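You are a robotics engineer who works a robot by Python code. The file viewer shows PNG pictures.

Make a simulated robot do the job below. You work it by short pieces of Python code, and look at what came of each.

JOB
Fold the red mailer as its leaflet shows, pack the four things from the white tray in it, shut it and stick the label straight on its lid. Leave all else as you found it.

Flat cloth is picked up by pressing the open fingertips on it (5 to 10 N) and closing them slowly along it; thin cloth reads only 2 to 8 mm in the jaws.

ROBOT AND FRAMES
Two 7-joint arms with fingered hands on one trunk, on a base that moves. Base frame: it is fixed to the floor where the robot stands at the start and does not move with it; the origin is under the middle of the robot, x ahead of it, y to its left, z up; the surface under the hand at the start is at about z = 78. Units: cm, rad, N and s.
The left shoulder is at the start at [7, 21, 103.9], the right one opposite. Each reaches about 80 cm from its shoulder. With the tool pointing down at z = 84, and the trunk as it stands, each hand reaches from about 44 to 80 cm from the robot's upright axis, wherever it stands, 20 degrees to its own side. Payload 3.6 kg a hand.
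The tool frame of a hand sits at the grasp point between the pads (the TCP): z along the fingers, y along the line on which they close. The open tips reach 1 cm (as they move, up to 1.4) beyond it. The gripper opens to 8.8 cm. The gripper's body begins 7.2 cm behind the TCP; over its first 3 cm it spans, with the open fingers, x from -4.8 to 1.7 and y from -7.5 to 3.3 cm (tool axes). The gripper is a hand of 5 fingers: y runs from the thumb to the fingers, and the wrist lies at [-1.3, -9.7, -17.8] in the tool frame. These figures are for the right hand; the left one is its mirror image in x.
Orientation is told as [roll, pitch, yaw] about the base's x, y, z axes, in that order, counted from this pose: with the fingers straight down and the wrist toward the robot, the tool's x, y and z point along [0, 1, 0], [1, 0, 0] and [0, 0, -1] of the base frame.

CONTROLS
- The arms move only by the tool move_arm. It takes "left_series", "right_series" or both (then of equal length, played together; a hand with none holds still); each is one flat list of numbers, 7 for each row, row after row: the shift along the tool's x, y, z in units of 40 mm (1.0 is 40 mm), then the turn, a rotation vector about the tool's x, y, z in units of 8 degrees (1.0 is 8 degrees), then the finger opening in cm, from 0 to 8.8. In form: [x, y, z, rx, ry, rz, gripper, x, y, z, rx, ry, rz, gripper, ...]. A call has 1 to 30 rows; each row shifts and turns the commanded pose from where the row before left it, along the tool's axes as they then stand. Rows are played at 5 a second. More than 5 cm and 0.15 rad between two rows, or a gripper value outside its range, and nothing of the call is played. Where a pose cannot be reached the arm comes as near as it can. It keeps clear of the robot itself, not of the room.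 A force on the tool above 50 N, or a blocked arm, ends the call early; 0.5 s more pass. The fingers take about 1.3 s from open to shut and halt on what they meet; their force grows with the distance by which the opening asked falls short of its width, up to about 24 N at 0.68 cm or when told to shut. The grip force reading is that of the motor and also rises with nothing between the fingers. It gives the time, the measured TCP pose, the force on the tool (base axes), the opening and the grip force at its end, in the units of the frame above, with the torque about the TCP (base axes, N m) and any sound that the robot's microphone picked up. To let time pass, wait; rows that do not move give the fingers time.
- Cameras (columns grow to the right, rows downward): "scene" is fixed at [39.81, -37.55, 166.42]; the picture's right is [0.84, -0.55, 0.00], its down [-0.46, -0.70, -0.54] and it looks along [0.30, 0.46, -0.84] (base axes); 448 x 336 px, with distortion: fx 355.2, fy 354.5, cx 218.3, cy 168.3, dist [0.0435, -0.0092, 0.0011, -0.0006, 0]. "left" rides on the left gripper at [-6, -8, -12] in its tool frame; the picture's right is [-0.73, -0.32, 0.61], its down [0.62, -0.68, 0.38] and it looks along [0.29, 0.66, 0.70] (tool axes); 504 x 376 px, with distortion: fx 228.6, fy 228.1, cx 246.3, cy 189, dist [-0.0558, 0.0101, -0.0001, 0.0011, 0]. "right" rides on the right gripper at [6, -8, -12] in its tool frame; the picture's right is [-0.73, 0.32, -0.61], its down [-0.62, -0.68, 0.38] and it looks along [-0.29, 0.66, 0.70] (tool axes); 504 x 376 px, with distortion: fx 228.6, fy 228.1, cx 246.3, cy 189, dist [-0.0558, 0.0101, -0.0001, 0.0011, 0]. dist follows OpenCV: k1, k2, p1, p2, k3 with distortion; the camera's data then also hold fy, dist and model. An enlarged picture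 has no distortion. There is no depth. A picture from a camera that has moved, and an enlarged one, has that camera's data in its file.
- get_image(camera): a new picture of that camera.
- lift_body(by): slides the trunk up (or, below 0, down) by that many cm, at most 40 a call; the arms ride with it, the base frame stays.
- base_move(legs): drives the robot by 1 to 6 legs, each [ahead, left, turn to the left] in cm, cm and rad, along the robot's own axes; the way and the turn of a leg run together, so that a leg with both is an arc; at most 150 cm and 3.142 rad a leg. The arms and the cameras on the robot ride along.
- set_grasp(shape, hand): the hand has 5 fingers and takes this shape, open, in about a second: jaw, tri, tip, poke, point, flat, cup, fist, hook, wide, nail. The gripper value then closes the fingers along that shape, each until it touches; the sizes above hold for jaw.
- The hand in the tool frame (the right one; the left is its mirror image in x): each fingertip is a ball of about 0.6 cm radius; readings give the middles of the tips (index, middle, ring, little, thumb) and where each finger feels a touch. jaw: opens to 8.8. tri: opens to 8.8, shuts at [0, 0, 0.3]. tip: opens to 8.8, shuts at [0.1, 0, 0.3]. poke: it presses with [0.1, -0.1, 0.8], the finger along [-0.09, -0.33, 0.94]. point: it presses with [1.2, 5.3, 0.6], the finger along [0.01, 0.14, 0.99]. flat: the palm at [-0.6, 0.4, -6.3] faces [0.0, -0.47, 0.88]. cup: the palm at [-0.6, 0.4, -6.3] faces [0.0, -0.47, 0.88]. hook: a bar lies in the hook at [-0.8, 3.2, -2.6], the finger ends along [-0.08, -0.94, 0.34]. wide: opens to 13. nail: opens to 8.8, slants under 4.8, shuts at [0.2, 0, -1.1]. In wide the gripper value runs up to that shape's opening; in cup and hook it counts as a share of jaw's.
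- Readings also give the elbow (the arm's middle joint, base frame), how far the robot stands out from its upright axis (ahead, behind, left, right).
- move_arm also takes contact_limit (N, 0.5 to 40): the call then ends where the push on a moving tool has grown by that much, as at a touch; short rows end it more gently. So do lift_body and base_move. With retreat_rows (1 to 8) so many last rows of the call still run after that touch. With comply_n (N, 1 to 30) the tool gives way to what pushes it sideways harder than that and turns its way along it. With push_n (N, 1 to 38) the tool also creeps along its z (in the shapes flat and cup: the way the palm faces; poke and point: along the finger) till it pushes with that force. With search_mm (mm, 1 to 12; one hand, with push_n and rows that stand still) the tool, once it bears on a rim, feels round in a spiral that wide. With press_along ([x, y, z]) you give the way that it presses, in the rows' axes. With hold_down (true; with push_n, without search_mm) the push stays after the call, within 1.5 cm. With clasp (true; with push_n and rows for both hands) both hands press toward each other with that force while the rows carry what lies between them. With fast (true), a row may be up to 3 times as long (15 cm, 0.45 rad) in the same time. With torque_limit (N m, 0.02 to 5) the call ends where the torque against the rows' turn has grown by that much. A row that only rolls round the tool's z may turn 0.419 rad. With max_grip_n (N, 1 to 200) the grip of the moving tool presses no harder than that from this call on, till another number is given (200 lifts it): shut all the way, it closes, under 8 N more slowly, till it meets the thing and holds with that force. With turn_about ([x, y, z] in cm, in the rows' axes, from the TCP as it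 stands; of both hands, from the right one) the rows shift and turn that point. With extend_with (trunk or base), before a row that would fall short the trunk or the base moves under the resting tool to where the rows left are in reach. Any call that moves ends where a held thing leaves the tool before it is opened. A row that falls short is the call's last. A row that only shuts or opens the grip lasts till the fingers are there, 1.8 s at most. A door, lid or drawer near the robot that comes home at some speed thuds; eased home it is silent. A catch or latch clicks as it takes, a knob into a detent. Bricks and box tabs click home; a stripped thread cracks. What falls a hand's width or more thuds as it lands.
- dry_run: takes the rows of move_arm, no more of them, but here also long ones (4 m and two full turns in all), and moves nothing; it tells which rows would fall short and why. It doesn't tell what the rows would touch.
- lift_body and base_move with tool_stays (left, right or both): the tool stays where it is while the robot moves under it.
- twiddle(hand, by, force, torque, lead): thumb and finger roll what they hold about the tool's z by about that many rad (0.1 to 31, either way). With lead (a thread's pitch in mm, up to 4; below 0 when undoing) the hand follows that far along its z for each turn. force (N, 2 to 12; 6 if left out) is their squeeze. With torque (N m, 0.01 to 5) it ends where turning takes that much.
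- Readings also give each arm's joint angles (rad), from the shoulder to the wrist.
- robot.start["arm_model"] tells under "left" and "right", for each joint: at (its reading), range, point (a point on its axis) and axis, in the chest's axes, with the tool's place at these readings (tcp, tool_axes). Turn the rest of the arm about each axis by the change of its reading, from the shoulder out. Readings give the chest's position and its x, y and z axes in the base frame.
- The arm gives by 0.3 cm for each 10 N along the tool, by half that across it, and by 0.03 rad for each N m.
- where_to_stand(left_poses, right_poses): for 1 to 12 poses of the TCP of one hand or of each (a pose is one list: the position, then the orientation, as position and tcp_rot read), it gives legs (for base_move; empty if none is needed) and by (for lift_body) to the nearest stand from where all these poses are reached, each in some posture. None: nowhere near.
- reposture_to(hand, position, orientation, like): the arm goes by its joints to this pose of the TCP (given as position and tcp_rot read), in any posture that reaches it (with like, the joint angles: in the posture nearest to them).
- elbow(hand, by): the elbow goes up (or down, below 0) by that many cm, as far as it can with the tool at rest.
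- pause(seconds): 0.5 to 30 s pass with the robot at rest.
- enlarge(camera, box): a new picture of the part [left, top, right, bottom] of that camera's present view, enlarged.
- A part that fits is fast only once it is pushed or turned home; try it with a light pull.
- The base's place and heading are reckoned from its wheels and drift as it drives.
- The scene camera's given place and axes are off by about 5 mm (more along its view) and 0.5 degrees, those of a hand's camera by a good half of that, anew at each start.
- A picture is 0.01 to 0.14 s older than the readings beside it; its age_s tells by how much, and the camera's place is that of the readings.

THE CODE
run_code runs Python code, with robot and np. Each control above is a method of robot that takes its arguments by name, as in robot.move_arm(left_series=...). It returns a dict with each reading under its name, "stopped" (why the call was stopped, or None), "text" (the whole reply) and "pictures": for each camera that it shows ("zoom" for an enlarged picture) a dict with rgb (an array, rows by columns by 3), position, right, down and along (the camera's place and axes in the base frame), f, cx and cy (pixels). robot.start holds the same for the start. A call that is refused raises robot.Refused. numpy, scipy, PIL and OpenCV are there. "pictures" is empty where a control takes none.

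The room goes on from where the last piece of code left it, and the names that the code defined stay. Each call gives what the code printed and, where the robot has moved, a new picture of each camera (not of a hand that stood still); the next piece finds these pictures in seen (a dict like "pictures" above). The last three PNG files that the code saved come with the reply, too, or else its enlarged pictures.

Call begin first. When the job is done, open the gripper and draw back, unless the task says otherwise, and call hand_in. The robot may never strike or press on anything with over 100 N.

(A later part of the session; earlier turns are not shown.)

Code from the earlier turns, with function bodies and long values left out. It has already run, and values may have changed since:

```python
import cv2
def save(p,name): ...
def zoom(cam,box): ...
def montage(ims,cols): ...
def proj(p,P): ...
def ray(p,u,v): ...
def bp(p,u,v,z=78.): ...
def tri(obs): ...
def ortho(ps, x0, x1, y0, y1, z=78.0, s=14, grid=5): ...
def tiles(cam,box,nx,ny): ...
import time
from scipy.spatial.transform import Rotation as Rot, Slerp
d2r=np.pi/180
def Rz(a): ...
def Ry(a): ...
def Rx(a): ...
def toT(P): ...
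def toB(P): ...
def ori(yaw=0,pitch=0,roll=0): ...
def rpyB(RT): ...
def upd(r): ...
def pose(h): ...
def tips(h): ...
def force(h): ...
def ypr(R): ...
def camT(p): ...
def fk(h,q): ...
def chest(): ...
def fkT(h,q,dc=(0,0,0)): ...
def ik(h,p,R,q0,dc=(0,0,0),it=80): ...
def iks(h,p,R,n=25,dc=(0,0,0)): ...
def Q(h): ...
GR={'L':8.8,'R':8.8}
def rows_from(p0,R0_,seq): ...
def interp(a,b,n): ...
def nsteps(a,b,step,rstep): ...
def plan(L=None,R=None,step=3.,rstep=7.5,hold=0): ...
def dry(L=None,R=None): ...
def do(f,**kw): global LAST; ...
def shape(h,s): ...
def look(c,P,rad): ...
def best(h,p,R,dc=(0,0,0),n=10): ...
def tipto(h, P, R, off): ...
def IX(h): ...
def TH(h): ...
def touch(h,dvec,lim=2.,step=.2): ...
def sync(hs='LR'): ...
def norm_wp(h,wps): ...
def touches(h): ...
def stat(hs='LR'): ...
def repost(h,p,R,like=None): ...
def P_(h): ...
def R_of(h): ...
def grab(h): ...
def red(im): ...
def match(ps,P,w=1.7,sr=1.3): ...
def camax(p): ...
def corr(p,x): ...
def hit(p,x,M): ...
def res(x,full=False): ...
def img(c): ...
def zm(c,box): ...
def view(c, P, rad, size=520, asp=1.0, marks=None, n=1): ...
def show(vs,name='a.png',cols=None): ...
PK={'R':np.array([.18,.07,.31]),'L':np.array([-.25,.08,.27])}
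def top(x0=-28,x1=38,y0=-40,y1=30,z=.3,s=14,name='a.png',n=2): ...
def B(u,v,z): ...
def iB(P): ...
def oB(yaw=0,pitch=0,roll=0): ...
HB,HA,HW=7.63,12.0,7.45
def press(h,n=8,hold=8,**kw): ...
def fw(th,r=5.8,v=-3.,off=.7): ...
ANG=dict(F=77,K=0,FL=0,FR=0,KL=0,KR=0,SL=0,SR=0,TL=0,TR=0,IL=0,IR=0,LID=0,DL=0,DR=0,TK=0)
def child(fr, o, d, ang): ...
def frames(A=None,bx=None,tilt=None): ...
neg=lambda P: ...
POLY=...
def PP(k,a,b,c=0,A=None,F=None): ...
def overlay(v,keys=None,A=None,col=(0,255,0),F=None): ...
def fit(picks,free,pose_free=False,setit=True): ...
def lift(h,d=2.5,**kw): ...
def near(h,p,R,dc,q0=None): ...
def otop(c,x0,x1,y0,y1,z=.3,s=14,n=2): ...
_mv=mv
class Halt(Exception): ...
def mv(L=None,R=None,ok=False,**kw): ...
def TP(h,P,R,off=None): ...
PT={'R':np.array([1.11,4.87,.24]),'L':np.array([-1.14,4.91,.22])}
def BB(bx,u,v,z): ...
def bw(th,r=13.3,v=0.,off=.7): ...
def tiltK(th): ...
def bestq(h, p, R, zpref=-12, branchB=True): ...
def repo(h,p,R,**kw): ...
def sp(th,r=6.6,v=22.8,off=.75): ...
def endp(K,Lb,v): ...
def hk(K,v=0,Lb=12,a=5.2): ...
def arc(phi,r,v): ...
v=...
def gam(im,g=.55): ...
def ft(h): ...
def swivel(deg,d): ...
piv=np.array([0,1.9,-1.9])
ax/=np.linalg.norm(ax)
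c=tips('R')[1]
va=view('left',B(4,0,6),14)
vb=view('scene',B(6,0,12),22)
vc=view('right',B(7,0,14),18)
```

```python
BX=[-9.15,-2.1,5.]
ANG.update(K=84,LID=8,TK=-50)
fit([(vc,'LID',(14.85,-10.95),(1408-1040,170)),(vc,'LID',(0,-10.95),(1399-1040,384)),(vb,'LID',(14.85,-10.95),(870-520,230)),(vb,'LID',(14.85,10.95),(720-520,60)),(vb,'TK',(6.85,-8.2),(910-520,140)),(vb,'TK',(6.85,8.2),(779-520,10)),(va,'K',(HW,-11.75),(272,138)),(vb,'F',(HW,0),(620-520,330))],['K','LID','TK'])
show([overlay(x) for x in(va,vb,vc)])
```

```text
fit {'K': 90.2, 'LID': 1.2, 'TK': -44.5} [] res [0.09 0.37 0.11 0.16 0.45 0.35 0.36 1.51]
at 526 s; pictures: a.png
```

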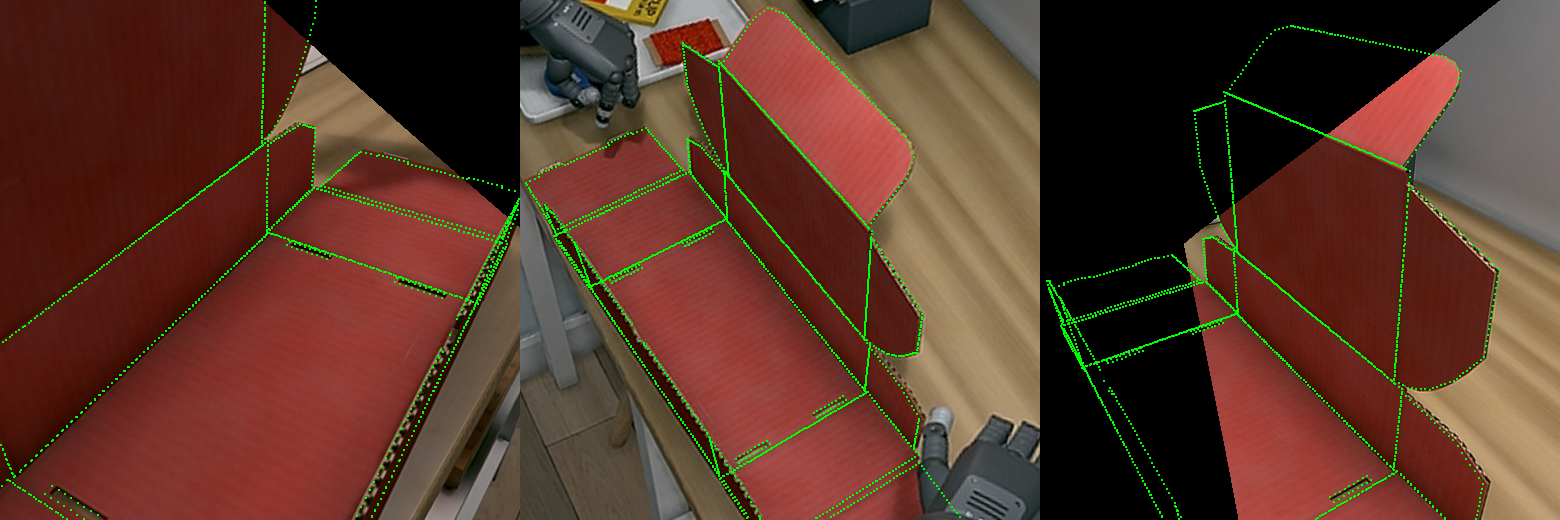

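```python
mv(R=([-14,-30,14],ori(40,-15)),quiet=True)
shape('R','flat'); GR['R']=8.8; sync()
RL=oB(-85,0,-3)
mv(L=[TP('L',B(.2,8,8),RL,PK['L']),TP('L',B(.2,0,4),RL,PK['L']),TP('L',B(.2,0,1.3),RL,PK['L'])],step=2.5,hold=1)
press('L',18,hold=10,hold_down=True)
RR=oB(35,-15)
w0=[TP('R',B(-11,-8,11),RR),TP('R',B(-11,-1.5,5.5),RR)]
w1=[TP('R',fw(t,r=5.2,v=-1.5),RR) for t in (80,95,110,122,135)]
t=dry(R=w0+w1)
if 'every row' in t:
    mv(R=w0,step=2.5); mv(R=w1,step=1.,hold=2,contact_limit=9)
    v1=view('left',B(-6,-10,4),8)
    mv(R=[TP('R',fw(t,r=5.2,v=-1.5),RR) for t in (110,90)]+[w0[1]],step=1.5,hold=12)
    v3=view('left',B(-6,-10,4),8)
    show([overlay(v1,['base','F','FR'],A=dict(F=134)),overlay(v3,['base','F','FR'],A=dict(F=90))],cols=2)
```

```text
L p [-8.89 -1.79  1.52] ypr [-79.7  -0.1  -3.3] ('F', [0.1, 0.2, 1.0]) w 0.0 gf 0.0 el [-28.  29.  24.] q [ 1.   0.7 -1.3  1.7  1.5 -0.9 -0.6] 
  + {'left_still pressing with': 18}
L p [-8.84 -1.87  1.07] ypr [-79.7  -0.3  -3.2] ('Fm', [-0.5, -1.8, 15.2]) w 0.0 gf 0.2 el [-28.  29.  24.] q [ 1.   0.7 -1.3  1.6  1.5 -0.9 -0.6] {'i': [-9.4, -2.1, 0.2]}
right hand would fall short: row 1, 2 (row 1: joint 4 at its end (1 is at the shoulder); short by 13.5 cm and 0.0 rad; another posture of the arm reaches the last pose; with extend_with the robot looks for a place from which the rows are in reach)
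right fingertips at the last pose, as now bent (base frame): [[42.3, 18.6, 82.6], [44.3, 18.2, 82.4], [45.4, 16.5, 82.6], [45.7, 13.6, 82.8], [38.2, 16.9, 83.5]]
at 533 s; pictures: scene, right, left
```

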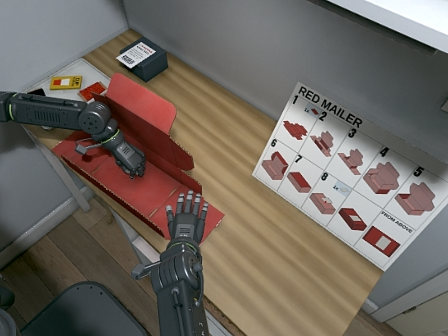

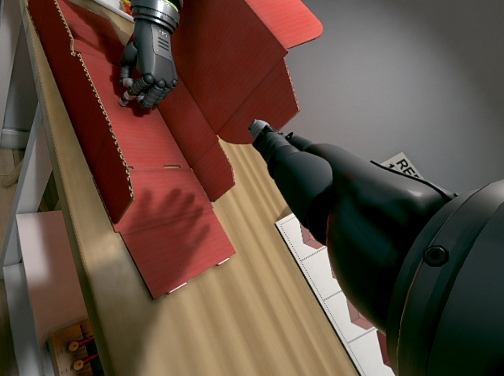

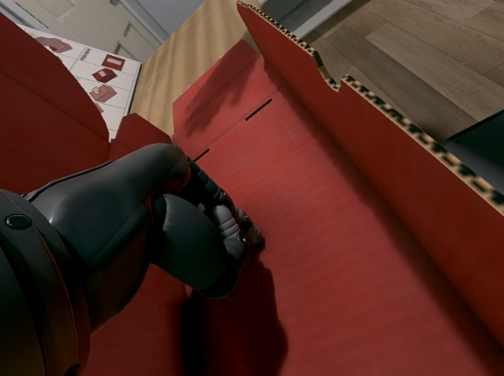

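```python
do(robot.lift_body,by=9,tool_stays='left'); sync('R'); stat()
RR=oB(40,-15)
w0=[TP('R',B(-9,-4,12),RR),TP('R',B(-10.5,-1.5,9),RR),TP('R',B(-10.5,-1.5,5.5),RR)]
w1=[TP('R',fw(t,r=5.2,v=-1.5)+[-.2,0,0],RR) for t in (80,95,110,122,135)]
t=dry(R=w0+w1)
if 'every row' in t:
    mv(R=w0,step=2.5); mv(R=w1,step=1.,hold=2,contact_limit=9)
    v1=view('left',B(-6,-10,4),8)
    mv(R=[TP('R',fw(t,r=5.2,v=-1.5),RR) for t in (110,90)]+[w0[2]],step=1.5,hold=12)
    v3=view('left',B(-6,-10,4),8)
    show([overlay(v1,['base','F','FR'],A=dict(F=134)),overlay(v3,['base','F','FR'],A=dict(F=90))],cols=2)
```

```text
L p [-8.94 -1.83  1.07] ypr [-79.8  -0.2  -3.2] ('F', [-2.2, 1.0, 19.2]) w 0.0 gf 0.1 el [-29.  26.  29.] q [ 0.8  0.6 -1.3  1.4  1.5 -0.8 -0.9] {'i': [-9.4, -2.2, 0.3]}
R p [-14.27 -29.91  22.95] ypr [ 40.  -14.7  -0.1] ('F', [0.0, -0.2, -0.3]) w 0.0 gf 0.0 el [-43. -61.  45.] q [ 1.3  1.5 -1.7  2.4  0.9 -0.5  0.5] 
every row is in reach
right fingertips at the last pose, as now bent (base frame): [[42.1, 18.7, 82.7], [44.2, 18.5, 82.4], [45.4, 16.9, 82.6], [45.9, 14.0, 82.9], [38.2, 16.7, 83.6]]
  + {'left_still pressing with': 18}
R p [-25.77  -9.39   1.67] ypr [ 44.9 -15.2  -0.3] ('F', [-0.1, -0.5, -0.8]) w 0.0 gf 0.1 el [-35. -48.  25.] q [ 0.6  0.7 -1.7  2.1 -0.4 -0.9  1.3] 
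  + {'left_still pressing with': 18}
R p [-19.95  -8.88   0.64] ypr [ 45.2 -15.6  -0.6] ('Fm', [-4.1, -0.9, 1.1]) w 0.0 gf 0.0 el [-32. -47.  26.] q [ 0.7  0.6 -1.7  1.9 -0.3 -0.7  1.2] {'r': [-12.1, -5.4, 5.2]}
  + {'left_still pressing with': 18}
R p [-25.72  -9.41   1.57] ypr [ 44.9 -15.2  -0.3] ('Fm', [-0.0, 0.2, -0.1]) w 0.0 gf 0.0 el [-35. -48.  25.] q [ 0.6  0.7 -1.7  2.1 -0.4 -0.9  1.2]
at 546 s; pictures: scene, right, a.png
```

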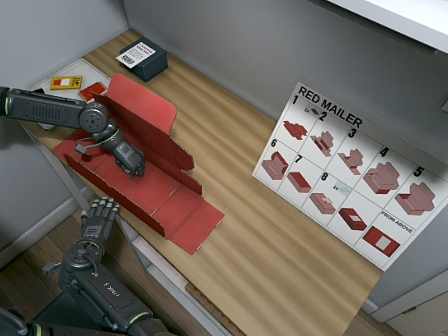

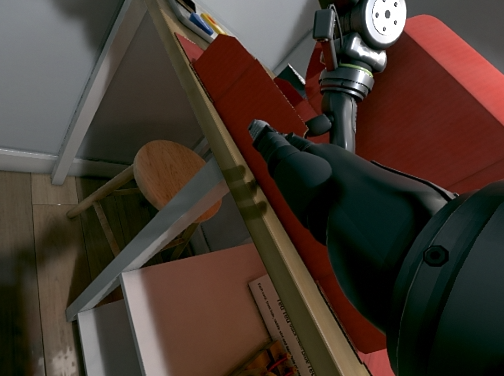

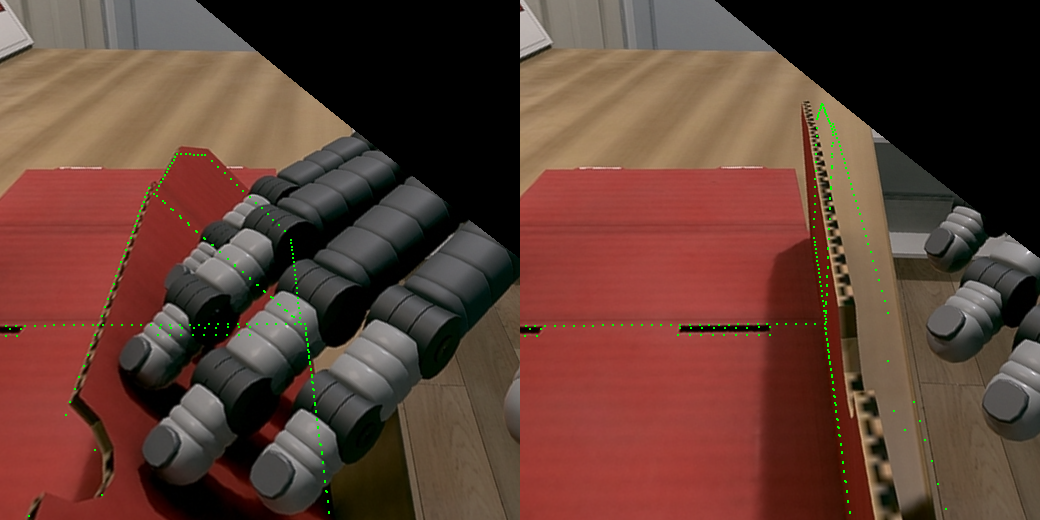

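```python
ANG['F']=91
mv(R=[TP('R',B(-10.5,-4,12),RR),TP('R',B(0,-22,14),oB(45,-10))],step=3,quiet=True)
shape('R','point'); do(robot.pause,seconds=.7); sync('R'); print(IX('R'))
def earp(k,th,t=5.3,z=5.0,off=.8):
    su=1 if k[0]=='K' else -1; sv=1 if k[1]=='L' else -1; a=th*d2r
    return B(su*(HB-t*np.sin(a)+off*np.cos(a)),sv*(11.75+t*np.cos(a)+off*np.sin(a)),z)
RR=oB(45,0)
mv(R=[TP('R',B(5,-23,9),RR,PT['R']),TP('R',B(9.2,-22,5),RR,PT['R']),TP('R',B(9.2,-18,5),RR,PT['R'])],step=2,hold=2,contact_limit=4)
print(iB(tips('R')))
show([overlay(view('left',B(-4,-12,4),8),['base','F','FR','K','KR']),overlay(view('right',B(7,-16,5),7),['base','K','KR','DR']),overlay(view('scene',B(5,-15,5),12),['base','K','KR','DR','F','FR'])])
```

```text
+ {'left_still pressing with': 18}
[ 1.18  5.36 -0.01]
  + {'left_still pressing with': 18}
R p [ -0.68 -23.64   5.17] ypr [50.  -0.1 -0.2] ('Fm', [-0.0, 0.1, -0.4]) w 0.0 gf 0.0 el [-23. -46.  42.] q [ 1.5  0.6 -2.2  1.4  1.6 -0.2 -0. ] 
[[  9.51 -17.57   5.18]
 [  6.67 -23.21   9.92]
 [  7.47 -24.19  10.49]
 [  8.21 -24.92  10.76]
 [  7.27 -19.27   7.39]]
at 559 s; pictures: scene, right, a.png
```

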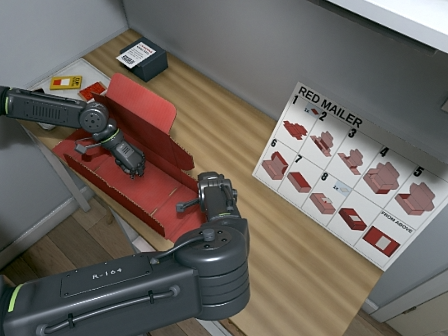

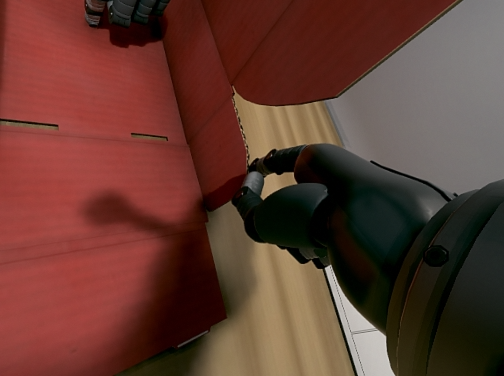

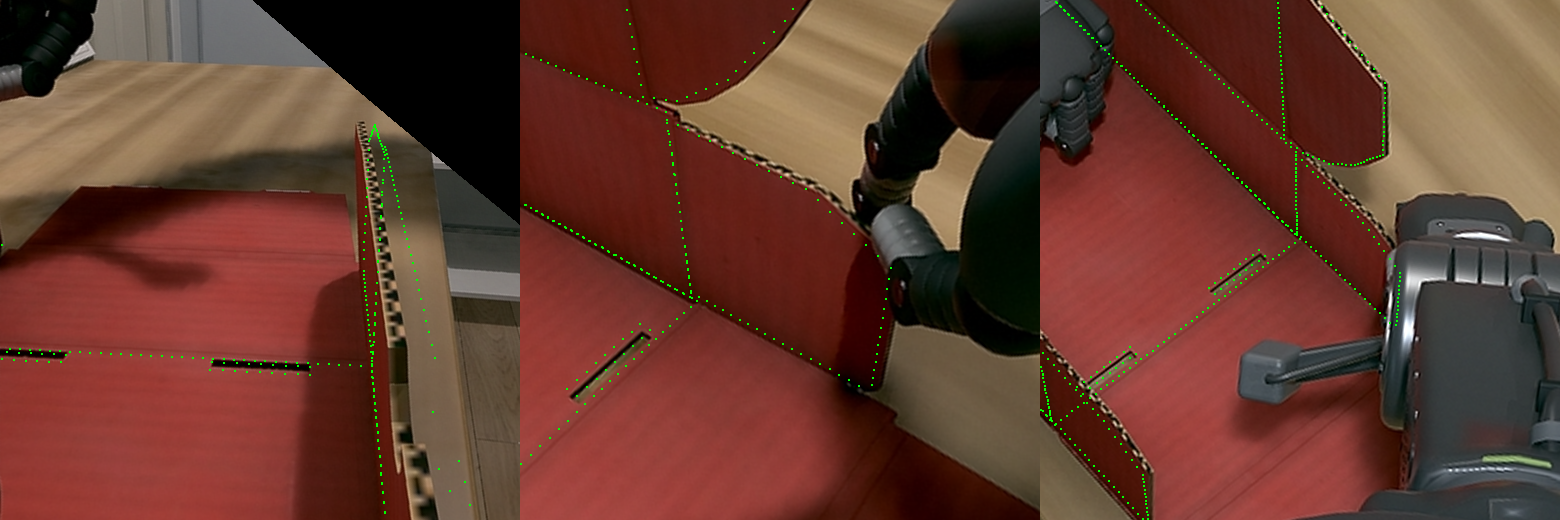

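```python
pt=IX('R')
w=[TP('R',earp('KR',th,t),RR,pt) for th,t in[(0,5.8),(20,5.7),(40,5.4),(60,5.3),(80,5.3),(100,5.3),(118,5.3),(132,5.3)]]
mv(R=w,step=.6,hold=2,contact_limit=6)
print(iB(tips('R')[0]))
v1=view('right',B(4,-10,4),8)
mv(R=[TP('R',earp('KR',th),RR,pt) for th in(115,95,75)]+[TP('R',earp('KR',60,z=10),RR,pt)],step=1.5,hold=5)
v2=view('right',B(4,-10,4),8); v3=view('scene',B(3,-10,4),12)
ks=['base','K','KR','SR']
show([overlay(v1,ks,A=dict(KR=130)),overlay(v2,ks,A=dict(KR=88)),overlay(v3,ks,A=dict(KR=88))])
```

```text
+ {'left_still pressing with': 18}
R p [ -7.92 -15.52   5.06] ypr [50.  -0.1 -0.2] ('Fm', [-0.5, -1.0, 0.2]) w 8.04 gf 0.0 el [-25. -47.  36.] q [ 1.2  0.7 -1.9  1.7  0.7 -0.6  0.6] {'i': [-4.9, -10.5, 5.4]}
[ 3.   -8.99  5.06]
  + {'left_still pressing with': 18}
R p [ -7.23 -21.72   9.87] ypr [50.  -0.1 -0.2] ('Fm', [-0.4, -0.1, 0.2]) w 0.0 gf 0.0 el [-27. -52.  41.] q [ 1.4  0.8 -2.   1.8  1.  -0.5  0.5]
at 568 s; pictures: scene, right, a.png
```

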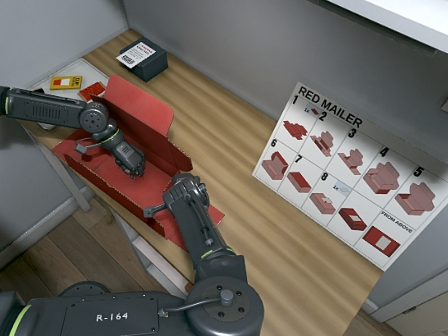

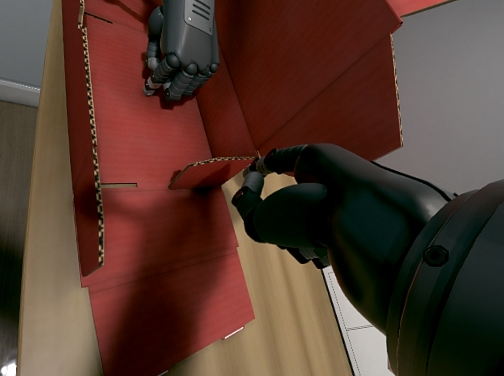

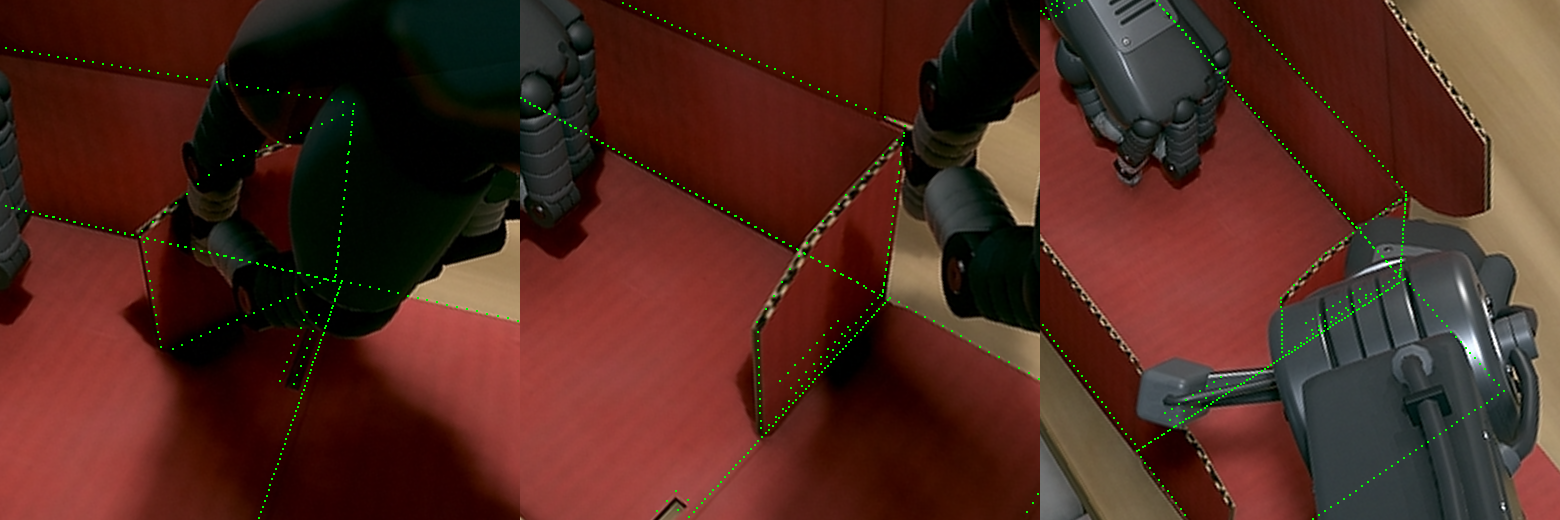

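```python
ANG.update(KR=88,F=93)
du=Rz(BX[2])@np.array([.25,0,0])
w0=[TP('R',B(-9.5,-17.5,10),RR,pt),TP('R',B(-9.5,-17.5,5),RR,pt)]
w=[TP('R',earp('FR',th,t)+du,oB(y),pt) for th,t,y in[(0,5.6,45),(20,5.5,46),(40,5.4,50),(60,5.3,55),(80,5.3,60),(100,5.3,65),(118,5.3,70),(131,5.3,72)]]
t=dry(R=w0+w)
if 'every row' in t:
    mv(R=w0,step=2.5,hold=1,contact_limit=4); print(iB(tips('R')[0]))
    mv(R=w,step=.6,hold=2,contact_limit=6)
    print(iB(tips('R')[0]))
    v1=view('left',B(-3,-10,4),8)
    mv(R=[TP('R',earp('FR',th),oB(y),pt) for th,y in((115,70),(95,65),(75,60))]+[TP('R',earp('FR',60,z=11),oB(55),pt)],step=1.5,hold=5)
    v2=view('left',B(-3,-10,4),8); v3=view('right',B(0,-11,4),10)
    ks=['base','F','FR','KR','SR']
    show([overlay(v1,ks,A=dict(FR=130)),overlay(v2,ks,A=dict(FR=88)),overlay(v3,ks,A=dict(FR=88))])
```

```text
every row is in reach
right fingertips at the last pose, as now bent (base frame): [[48.2, 11.9, 83.0], [50.4, 6.0, 87.8], [51.7, 5.9, 88.3], [52.7, 5.9, 88.6], [48.0, 9.2, 85.2]]
  + {'left_still pressing with': 18}
R p [-19.67 -25.22   4.81] ypr [50.  -0.1 -0.2] ('F', [-0.8, 0.2, 0.2]) w 0.0 gf 0.1 el [-35. -57.  38.] q [ 1.1  1.1 -1.9  2.1  0.4 -0.5  0.8] 
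[ -9.62 -17.49   4.81]
  + {'left_still pressing with': 18, 'stopped in row 11 (right hand)': "the force on the tool changed by as much as was asked; the commanded pose now lies on the row's line, as far along as the tool got"}
  STOP: stopped in row 11 (right hand): the force on the tool changed by as much as was asked; the commanded pose now lies on the row's line, as far along as the tool got
R p [-15.75 -24.33   4.94] ypr [53.5 -0.4 -0.1] ('F', [-5.4, -2.3, 0.7]) w 8.05 gf 0.1 el [-32. -55.  39.] q [ 1.2  1.  -2.   2.   0.6 -0.4  0.6] {'i': [-13.2, -19.5, 4.4]}
[ -6.15 -17.25   4.8 ]
  + {'left_still pressing with': 18}
R p [-12.76 -22.65  11.09] ypr [60.4  0.2  0.1] ('Fm', [-0.4, -0.1, 0.1]) w 0.01 gf 0.0 el [-33. -55.  34.] q [ 0.8  1.  -1.3  2.   1.1 -0.8 -0. ]
at 585 s; pictures: scene, right, a.png
```

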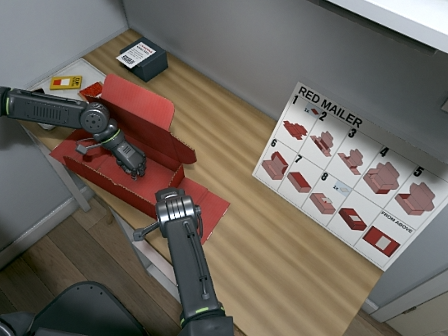

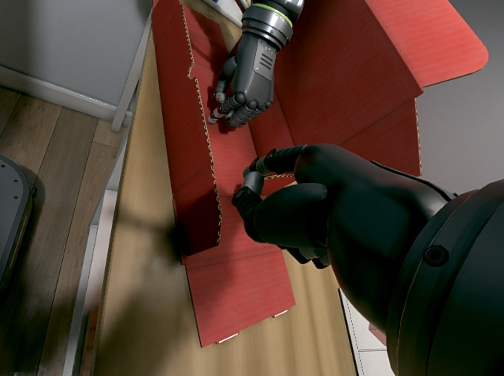

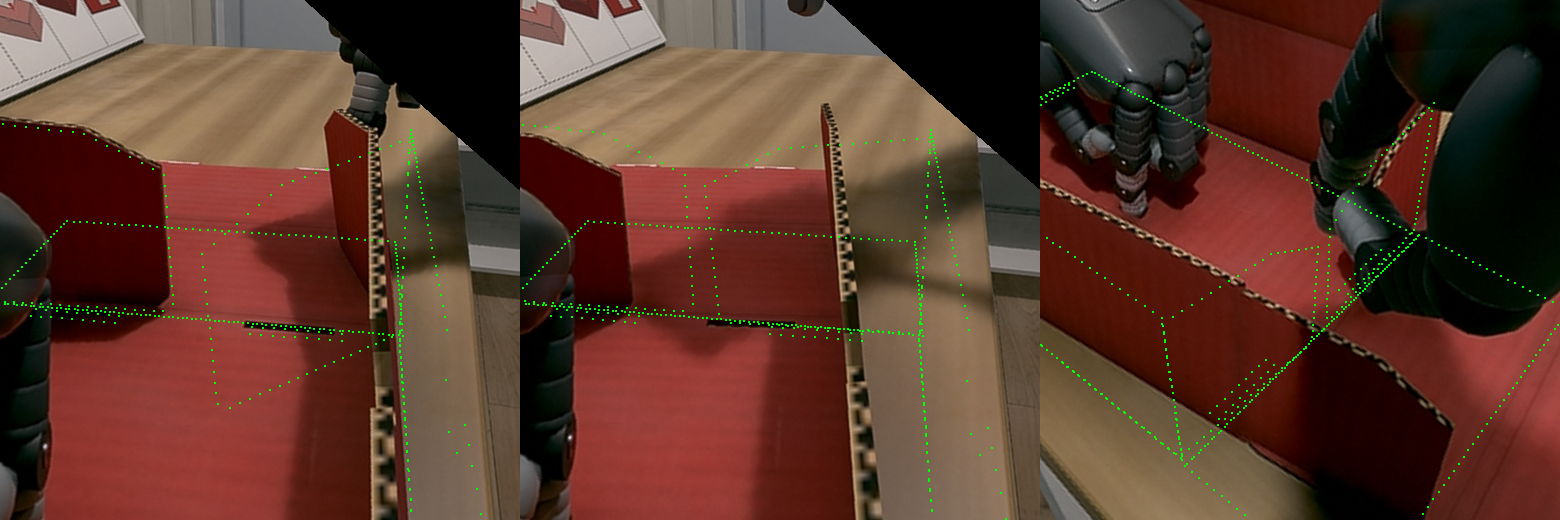

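```python
from scipy.optimize import minimize
def mv(L=None,R=None,ok=False,**kw):
    r=_mv(L=L,R=R,**kw)
    if not ok and (r.get('short') or r['stopped']): raise Halt('halted')
    return r
def smap(rgb):
    f=cv2.GaussianBlur(rgb.astype(np.float32),(0,0),.8)+2; r,g,b=f[...,0],f[...,1],f[...,2]
    q=(r-g)/(r+g); S=np.full(r.shape,-.12,np.float32)
    S[(q>.26)&(r>22)]=1; S[(q<.2)&(q>.05)&((g-b)/(g+b)>.09)&(r>45)]=-1
    S[rgb.max(-1)==0]=0
    return S
def sil(v,F,keys=None):
    m=np.zeros(v['rgb'].shape[:2],np.uint8)
    for k in keys or POLY:
        O,ex,ey,n=F[k]; P=np.array(POLY[k]); P3=O+P[:,:1]*ex+P[:,1:]*ey
        if ((P3-v['position'])@v['along']<1).any(): continue
        cv2.fillPoly(m,[np.round(np.clip(proj(v,P3),-3e3,3e3)*16).astype(np.int32)],255,cv2.LINE_AA,4)
    return m
def auto(free=(),pose_free=True,cams=('scene','left','right'),rad=None,c=None,draw=True,steps=(2,1,.5,.2,.1),vs=None,keys=None):
    c=B(2,0,6) if c is None else c
    vs=vs or [view(cam,c,(rad or 26) if cam=='scene' else (rad or 22),size=520) for cam in cams]; Ss=[smap(v['rgb']) for v in vs]
    x=np.array((list(BX) if pose_free else [])+[ANG[k] for k in free],float); n0=3 if pose_free else 0
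    sc=np.array(([.6,.6,2.] if pose_free else [])+[4.]*len(free))
    def f(x):
        F=frames(dict(zip(free,x[n0:])),list(x[:3]) if pose_free else None)
        return sum(float((S_*sil(v,F)).sum()) for v,S_ in zip(vs,Ss))/255
    b=f(x); rs=np.random.RandomState(0)
    for s in steps:
        for it in range(25):
            imp=False
            D=list(np.eye(len(x)))+[rs.randn(len(x))/np.sqrt(len(x)) for _ in range(3)]
            for d in D:
                for sg in(1,-1):
                    y=x+sg*s*sc*d; e=f(y)
                    if e>b+.5: x,b,imp=y,e,True; break
            if not imp: break
    if pose_free: BX[:]=x[:3].tolist()
    ANG.update(dict(zip(free,x[n0:].tolist())))
    print('BX',np.round(BX,2),{k:round(ANG[k],1) for k in free})
    if draw: show([overlay({**v,'rgb':gam(v['rgb'],.8)},keys) for v in vs])
    return vs
mv(R=([-12,-34,16],ori(45,-10)),quiet=True)
BX[2]=14; ANG['FR']=0
t0=time.time(); vs=auto(['FR','F']); print(time.time()-t0)
```

```text
+ {'left_still pressing with': 18}
BX [-8.17 -1.82 10.54] {'FR': 2.5, 'F': 101.2}
8.458283424377441
at 586 s; pictures: scene, right, a.png
```

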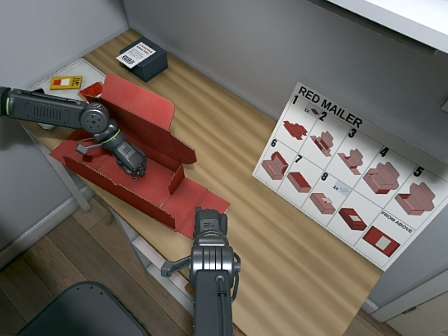

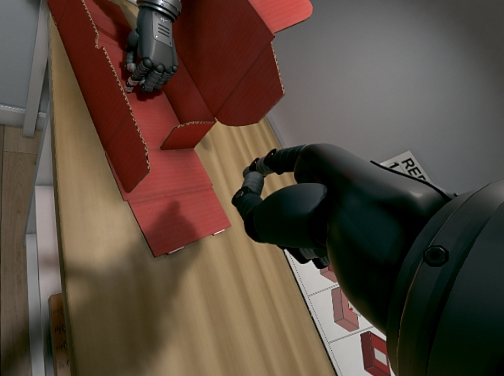

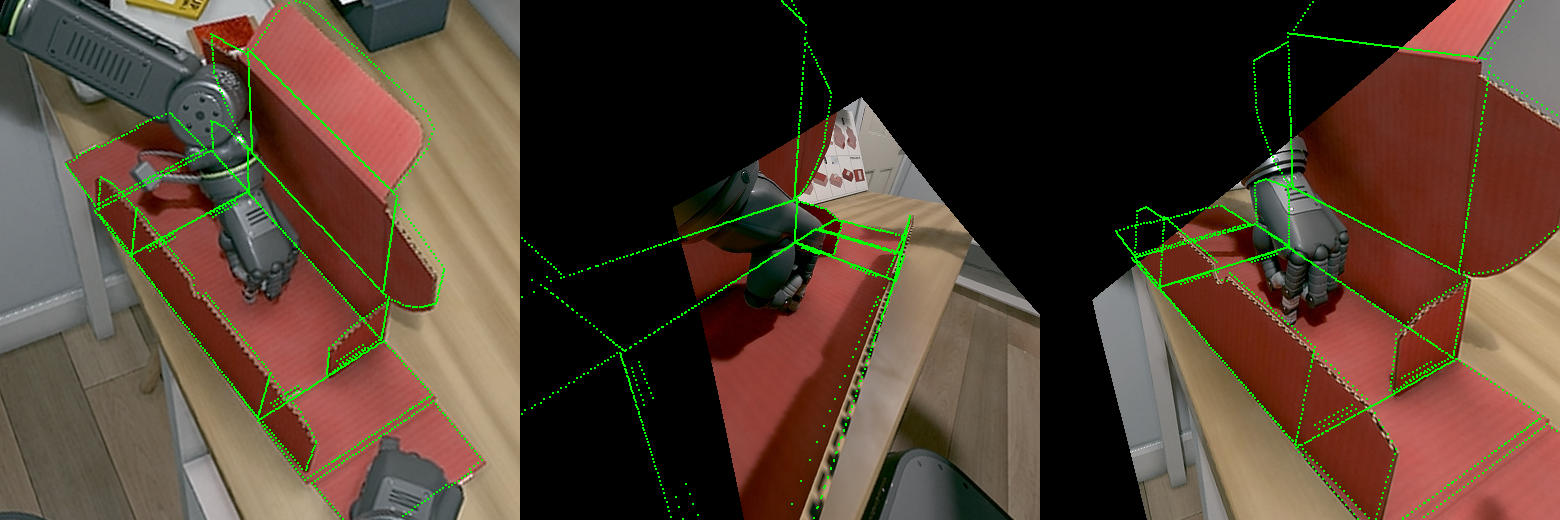

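```python
RR=oB(65,0)
def fwi(th,r=6.0,v=-8.5): return fw(th,r,v,off=-.8)
mv(R=[TP('R',fwi(115)+[0,0,6],RR,pt),TP('R',fwi(115),RR,pt)],step=2.5,hold=1,contact_limit=4)
mv(R=[TP('R',fwi(t),RR,pt) for t in(100,85,70)],step=.6,hold=3,contact_limit=7)
mv(R=[TP('R',fwi(t),RR,pt) for t in(90,110)]+[TP('R',fwi(110)+[0,0,5],RR,pt)],step=1,hold=10)
ANG['F']=92
vs=auto(['F','FR','LID'],cams=('scene','left','right'))
v=view('left',B(-6,-10,4),8); show([overlay(v,['base','F','FR'])],'b.png')
```

```text
+ {'left_still pressing with': 18, 'stopped in row 12 (right hand)': "the force on the tool changed by as much as was asked; the commanded pose now lies on the row's line, as far along as the tool got"}
  STOP: stopped in row 12 (right hand): the force on the tool changed by as much as was asked; the commanded pose now lies on the row's line, as far along as the tool got
R p [-11.06 -16.63   5.83] ypr [76.1  0.3  0.2] ('F', [-0.9, 0.0, 0.4]) w 0.01 gf 0.1 el [-29. -49.  31.] q [ 0.9  0.7 -1.4  1.7  1.3 -0.8 -0.4] {'t': [-12.5, -15.1, 7.5]}
Traceback (most recent call last):
  File "code92", line 4, in <module>
    mv(R=[TP('R',fwi(115)+[0,0,6],RR,pt),TP('R',fwi(115),RR,pt)],step=2.5,hold=1,contact_limit=4)
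    ~~^^^^^^^^^^^^^^^^^^^^^^^^^^^^^^^^^^^^^^^^^^^^^^^^^^^^^^^^^^^^^^^^^^^^^^^^^^^^^^^^^^^^^^^^^^^
  File "code91", line 5, in mv
    if not ok and (r.get('short') or r['stopped']): raise Halt('halted')
                                                    ^^^^^^^^^^^^^^^^^^^^
Halt: halted
at 597 s; pictures: scene, right
```

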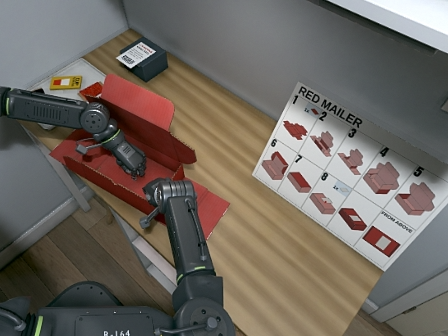

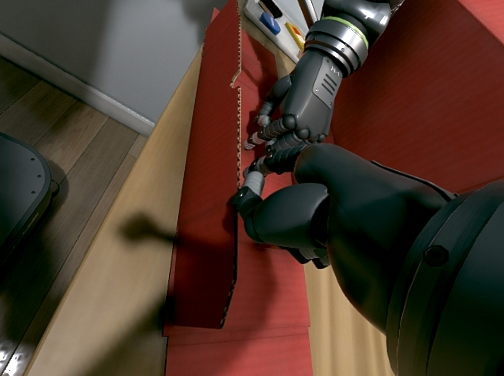

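```python
RR=oB(78,0)
def fwi(th,r=6.6,v=-8.5): return fw(th,r,v,off=-.9)
mv(R=[(P_('R')+[.5,0,1],None),TP('R',fwi(112),RR,pt)],step=1,hold=1,contact_limit=4)
mv(R=[TP('R',fwi(t),RR,pt) for t in(100,85,72)],step=.6,hold=3,contact_limit=7)
mv(R=[TP('R',fwi(t),RR,pt) for t in(90,110)]+[TP('R',fwi(110)+[0,-5,5],oB(55),pt)],step=1,hold=10)
ANG['F']=92
vs=auto(['F','FR','LID'],cams=('scene','left','right'))
v=view('left',B(-6,-10,4),8); show([overlay(v,['base','F','FR'])],'b.png')
```

```text
+ {'left_still pressing with': 18}
R p [ -9.85 -16.18   5.88] ypr [88.4 -0.2 -0.2] ('F', [0.1, 0.5, 0.3]) w 0.01 gf 0.1 el [-28. -47.  31.] q [ 0.9  0.7 -1.4  1.6  1.5 -0.9 -0.8] 
  + {'left_still pressing with': 18}
R p [-14.32 -16.95   6.62] ypr [88.3 -0.2 -0.2] ('Fm', [1.2, 0.1, -0.4]) w 8.07 gf 0.0 el [-30. -50.  31.] q [ 0.9  0.8 -1.4  1.8  1.4 -0.8 -0.7] {'i': [-15.8, -11.8, 6.6]}
  + {'left_still pressing with': 18}
R p [-12.27 -21.2   10.88] ypr [65.5 -0.4 -0.1] ('Fm', [0.0, 0.0, -0.0]) w 0.0 gf 0.0 el [-33. -54.  34.] q [ 0.9  0.9 -1.3  2.   1.2 -0.8 -0.2] 
BX [-8.4  -2.11 11.18] {'F': 85.4, 'FR': 5.7, 'LID': 5.2}
at 607 s; pictures: scene, right, a.png, b.png
```

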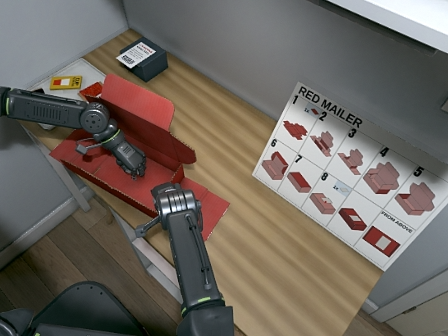

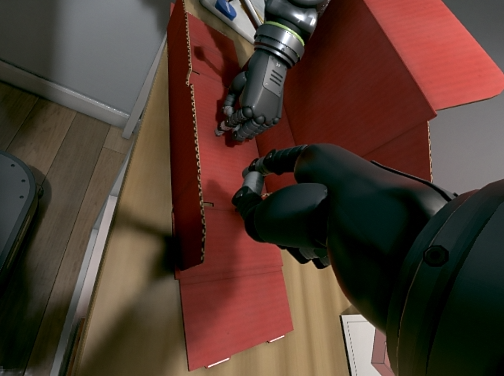

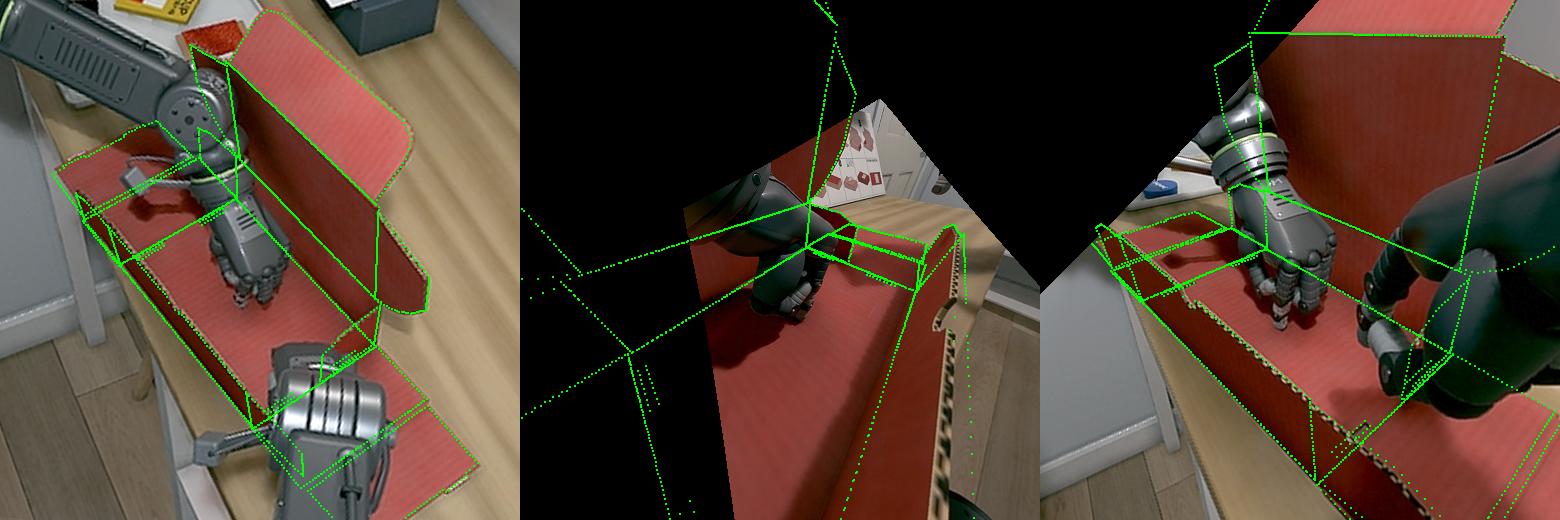

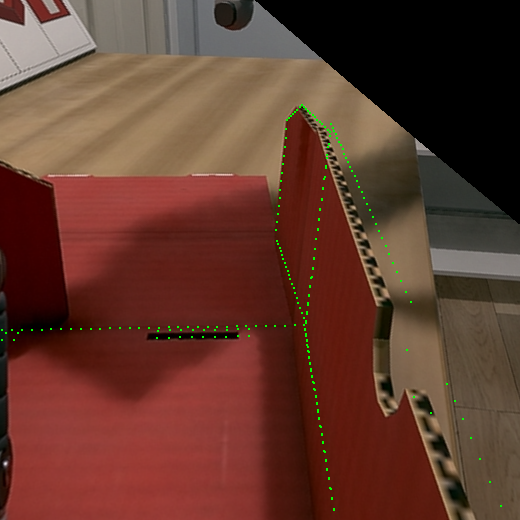

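```python
ANG.update(F=87,FR=2)
R0_=oB(25,-35)
w0=[TP('R',B(-10,-18,11),oB(35,-15),pt),TP('R',B(-10,-17.3,2.8),R0_,pt)]
w=[TP('R',earp('FR',th,t,z),oB(y,p_),pt) for th,t,z,y,p_ in[(0,5.6,2.8,25,-35),(20,5.6,2.8,32,-35),(40,5.5,2.8,45,-35),(60,5.4,3.2,55,-28),(80,5.3,4.2,62,-14),(100,5.3,5.1,66,-3),(118,5.3,5.3,70,0),(131,5.3,5.3,72,0)]]
t=dry(R=w0+w)
if 'every row' in t:
    mv(R=w0,step=2.5,hold=1,contact_limit=4); print(iB(tips('R')[0]))
    mv(R=w[:4],step=.6,rstep=4,hold=1,contact_limit=5)
    mv(R=w[4:],step=.6,rstep=4,hold=2,contact_limit=5)
    print(iB(tips('R')[0]))
    v1=view('left',B(-3,-10,4),8)
    mv(R=[TP('R',earp('FR',th,z=5.3),oB(y),pt) for th,y in((115,70),(95,65),(75,60))]+[TP('R',earp('FR',60,z=11),oB(55),pt)],step=1.5,hold=5)
    v2=view('left',B(-3,-10,4),8); v3=view('right',B(0,-11,4),10)
    ks=['base','F','FR','KR','SR']
    show([overlay(v1,ks,A=dict(FR=130)),overlay(v2,ks,A=dict(FR=88)),overlay(v3,ks,A=dict(FR=88))])
```

```text
every row is in reach
right fingertips at the last pose, as now bent (base frame): [[49.7, 11.9, 83.2], [52.5, 6.5, 88.0], [53.9, 6.5, 88.5], [54.8, 6.6, 88.8], [49.8, 9.3, 85.4]]
  + {'left_still pressing with': 18}
R p [-17.84 -24.32  -0.4 ] ypr [ 36.1 -34.8   0.2] ('F', [0.2, -0.9, -0.1]) w 0.0 gf 0.1 el [-54. -49.  22.] q [-0.3  0.7 -0.5  1.8 -0.2  0.1  0.6] 
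[-10.17 -17.12   2.59]
  + {'left_still pressing with': 18}
R p [ -9.72 -22.46   0.42] ypr [ 66.1 -28.1  -0.4] ('F', [0.6, -1.1, -0.3]) w 0.0 gf 0.0 el [-35. -52.  29.] q [ 0.6  0.8 -1.4  1.4 -0.4  0.4  1.1] {'i': [-8.3, -17.2, 2.7]}
  + {'left_still pressing with': 18}
R p [ -9.36 -16.69   5.21] ypr [83.1  0.1 -0.1] ('Fm', [0.3, -0.8, 0.0]) w 0.0 gf 0.0 el [-21. -43.  44.] q [ 1.6  0.5 -2.4  1.6 -0.7  0.2  2. ] {'i': [-10.2, -10.8, 5.5]}
[-3.14 -8.74  5.23]
  + {'left_still pressing with': 18}
R p [ -9.87 -22.7   10.88] ypr [66.2 -0.1 -0.2] ('Fm', [-0.1, -0.0, 0.1]) w 0.0 gf 0.1 el [-24. -48.  51.] q [ 1.9  0.7 -2.6  1.9 -1.4  0.1  3. ]
at 626 s; pictures: scene, right, a.png
```

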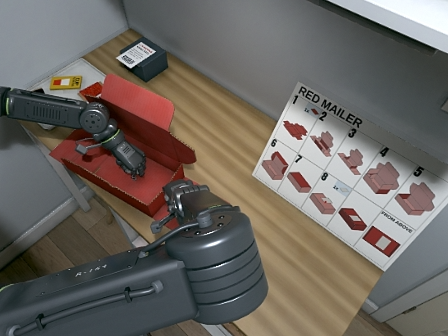

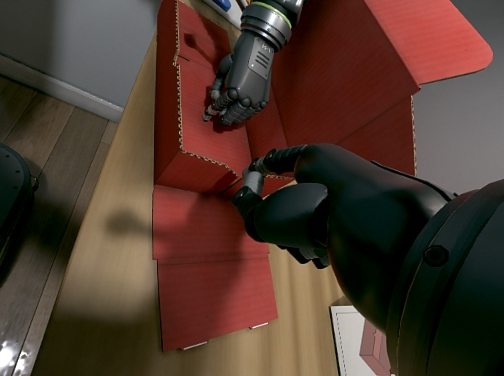

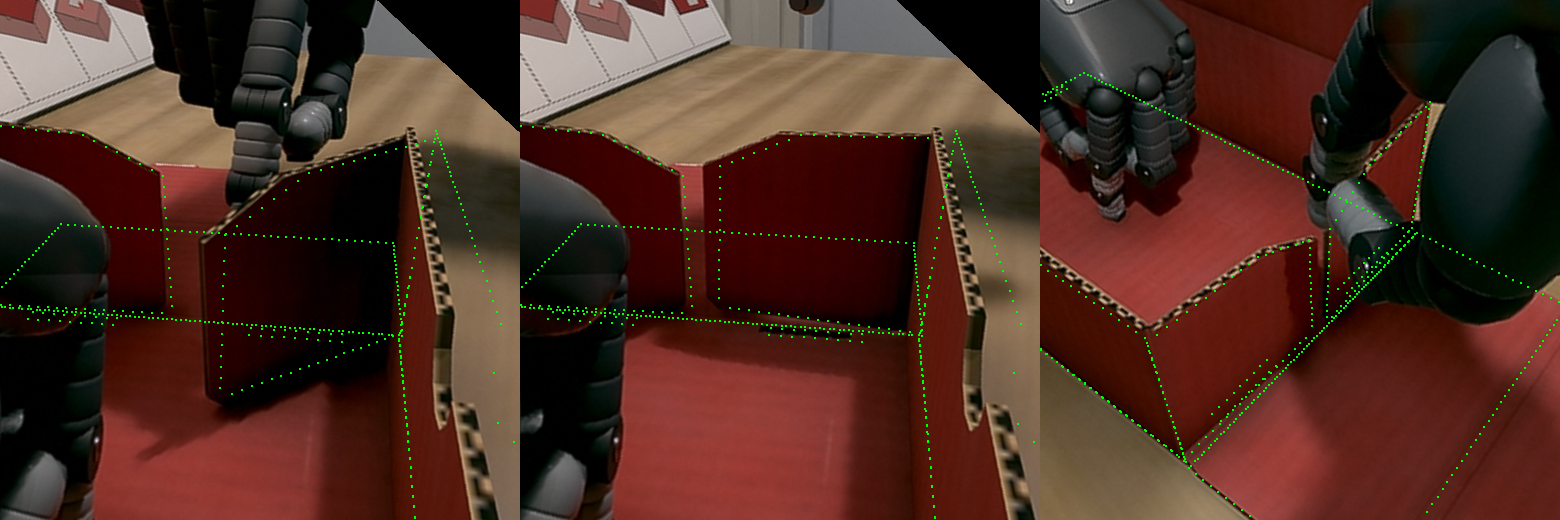

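```python
ANG.update(FR=87,F=88)
sync('L'); lift('L',3)
mv(L=[(P_('L')+[0,6,8],None),([-14,18,16],ori(-45,-5))],step=3,quiet=True)
mv(R=(P_('R')+[-3,-10,10],None),ok=True)
repo('R',[-14,-32,23],ori(25,-5,15))
shape('R','jaw'); shape('L','point'); sync()
vs=auto(['F','LID'])
```

```text
off L [ 0.    0.24 -0.83] 0.6
R p [-12.79 -32.79  20.98] ypr [66.1  0.   0.1] ('F', [0.1, -0.8, -0.2]) w 0.0 gf 0.1 el [-37. -60.  48.] q [ 1.8  1.3 -2.2  2.1 -1.3  0.7  2.6] 
ik [ 0.09  1.27 -0.24  2.28  1.23 -0.88  0.4 ] [-44.68 -59.94  37.42]
R p [-14.09 -32.13  23.03] ypr [24.8 -5.  15. ] ('F', [0.5, -0.4, 1.2]) w 0.0 gf 0.1 el [-45. -60.  38.] q [ 0.1  1.3 -0.2  2.3  1.2 -0.9  0.4] 
BX [-8.15 -1.93 10.43] {'F': 89.8, 'LID': 5.9}
at 638 s; pictures: scene, right, left, a.png
```

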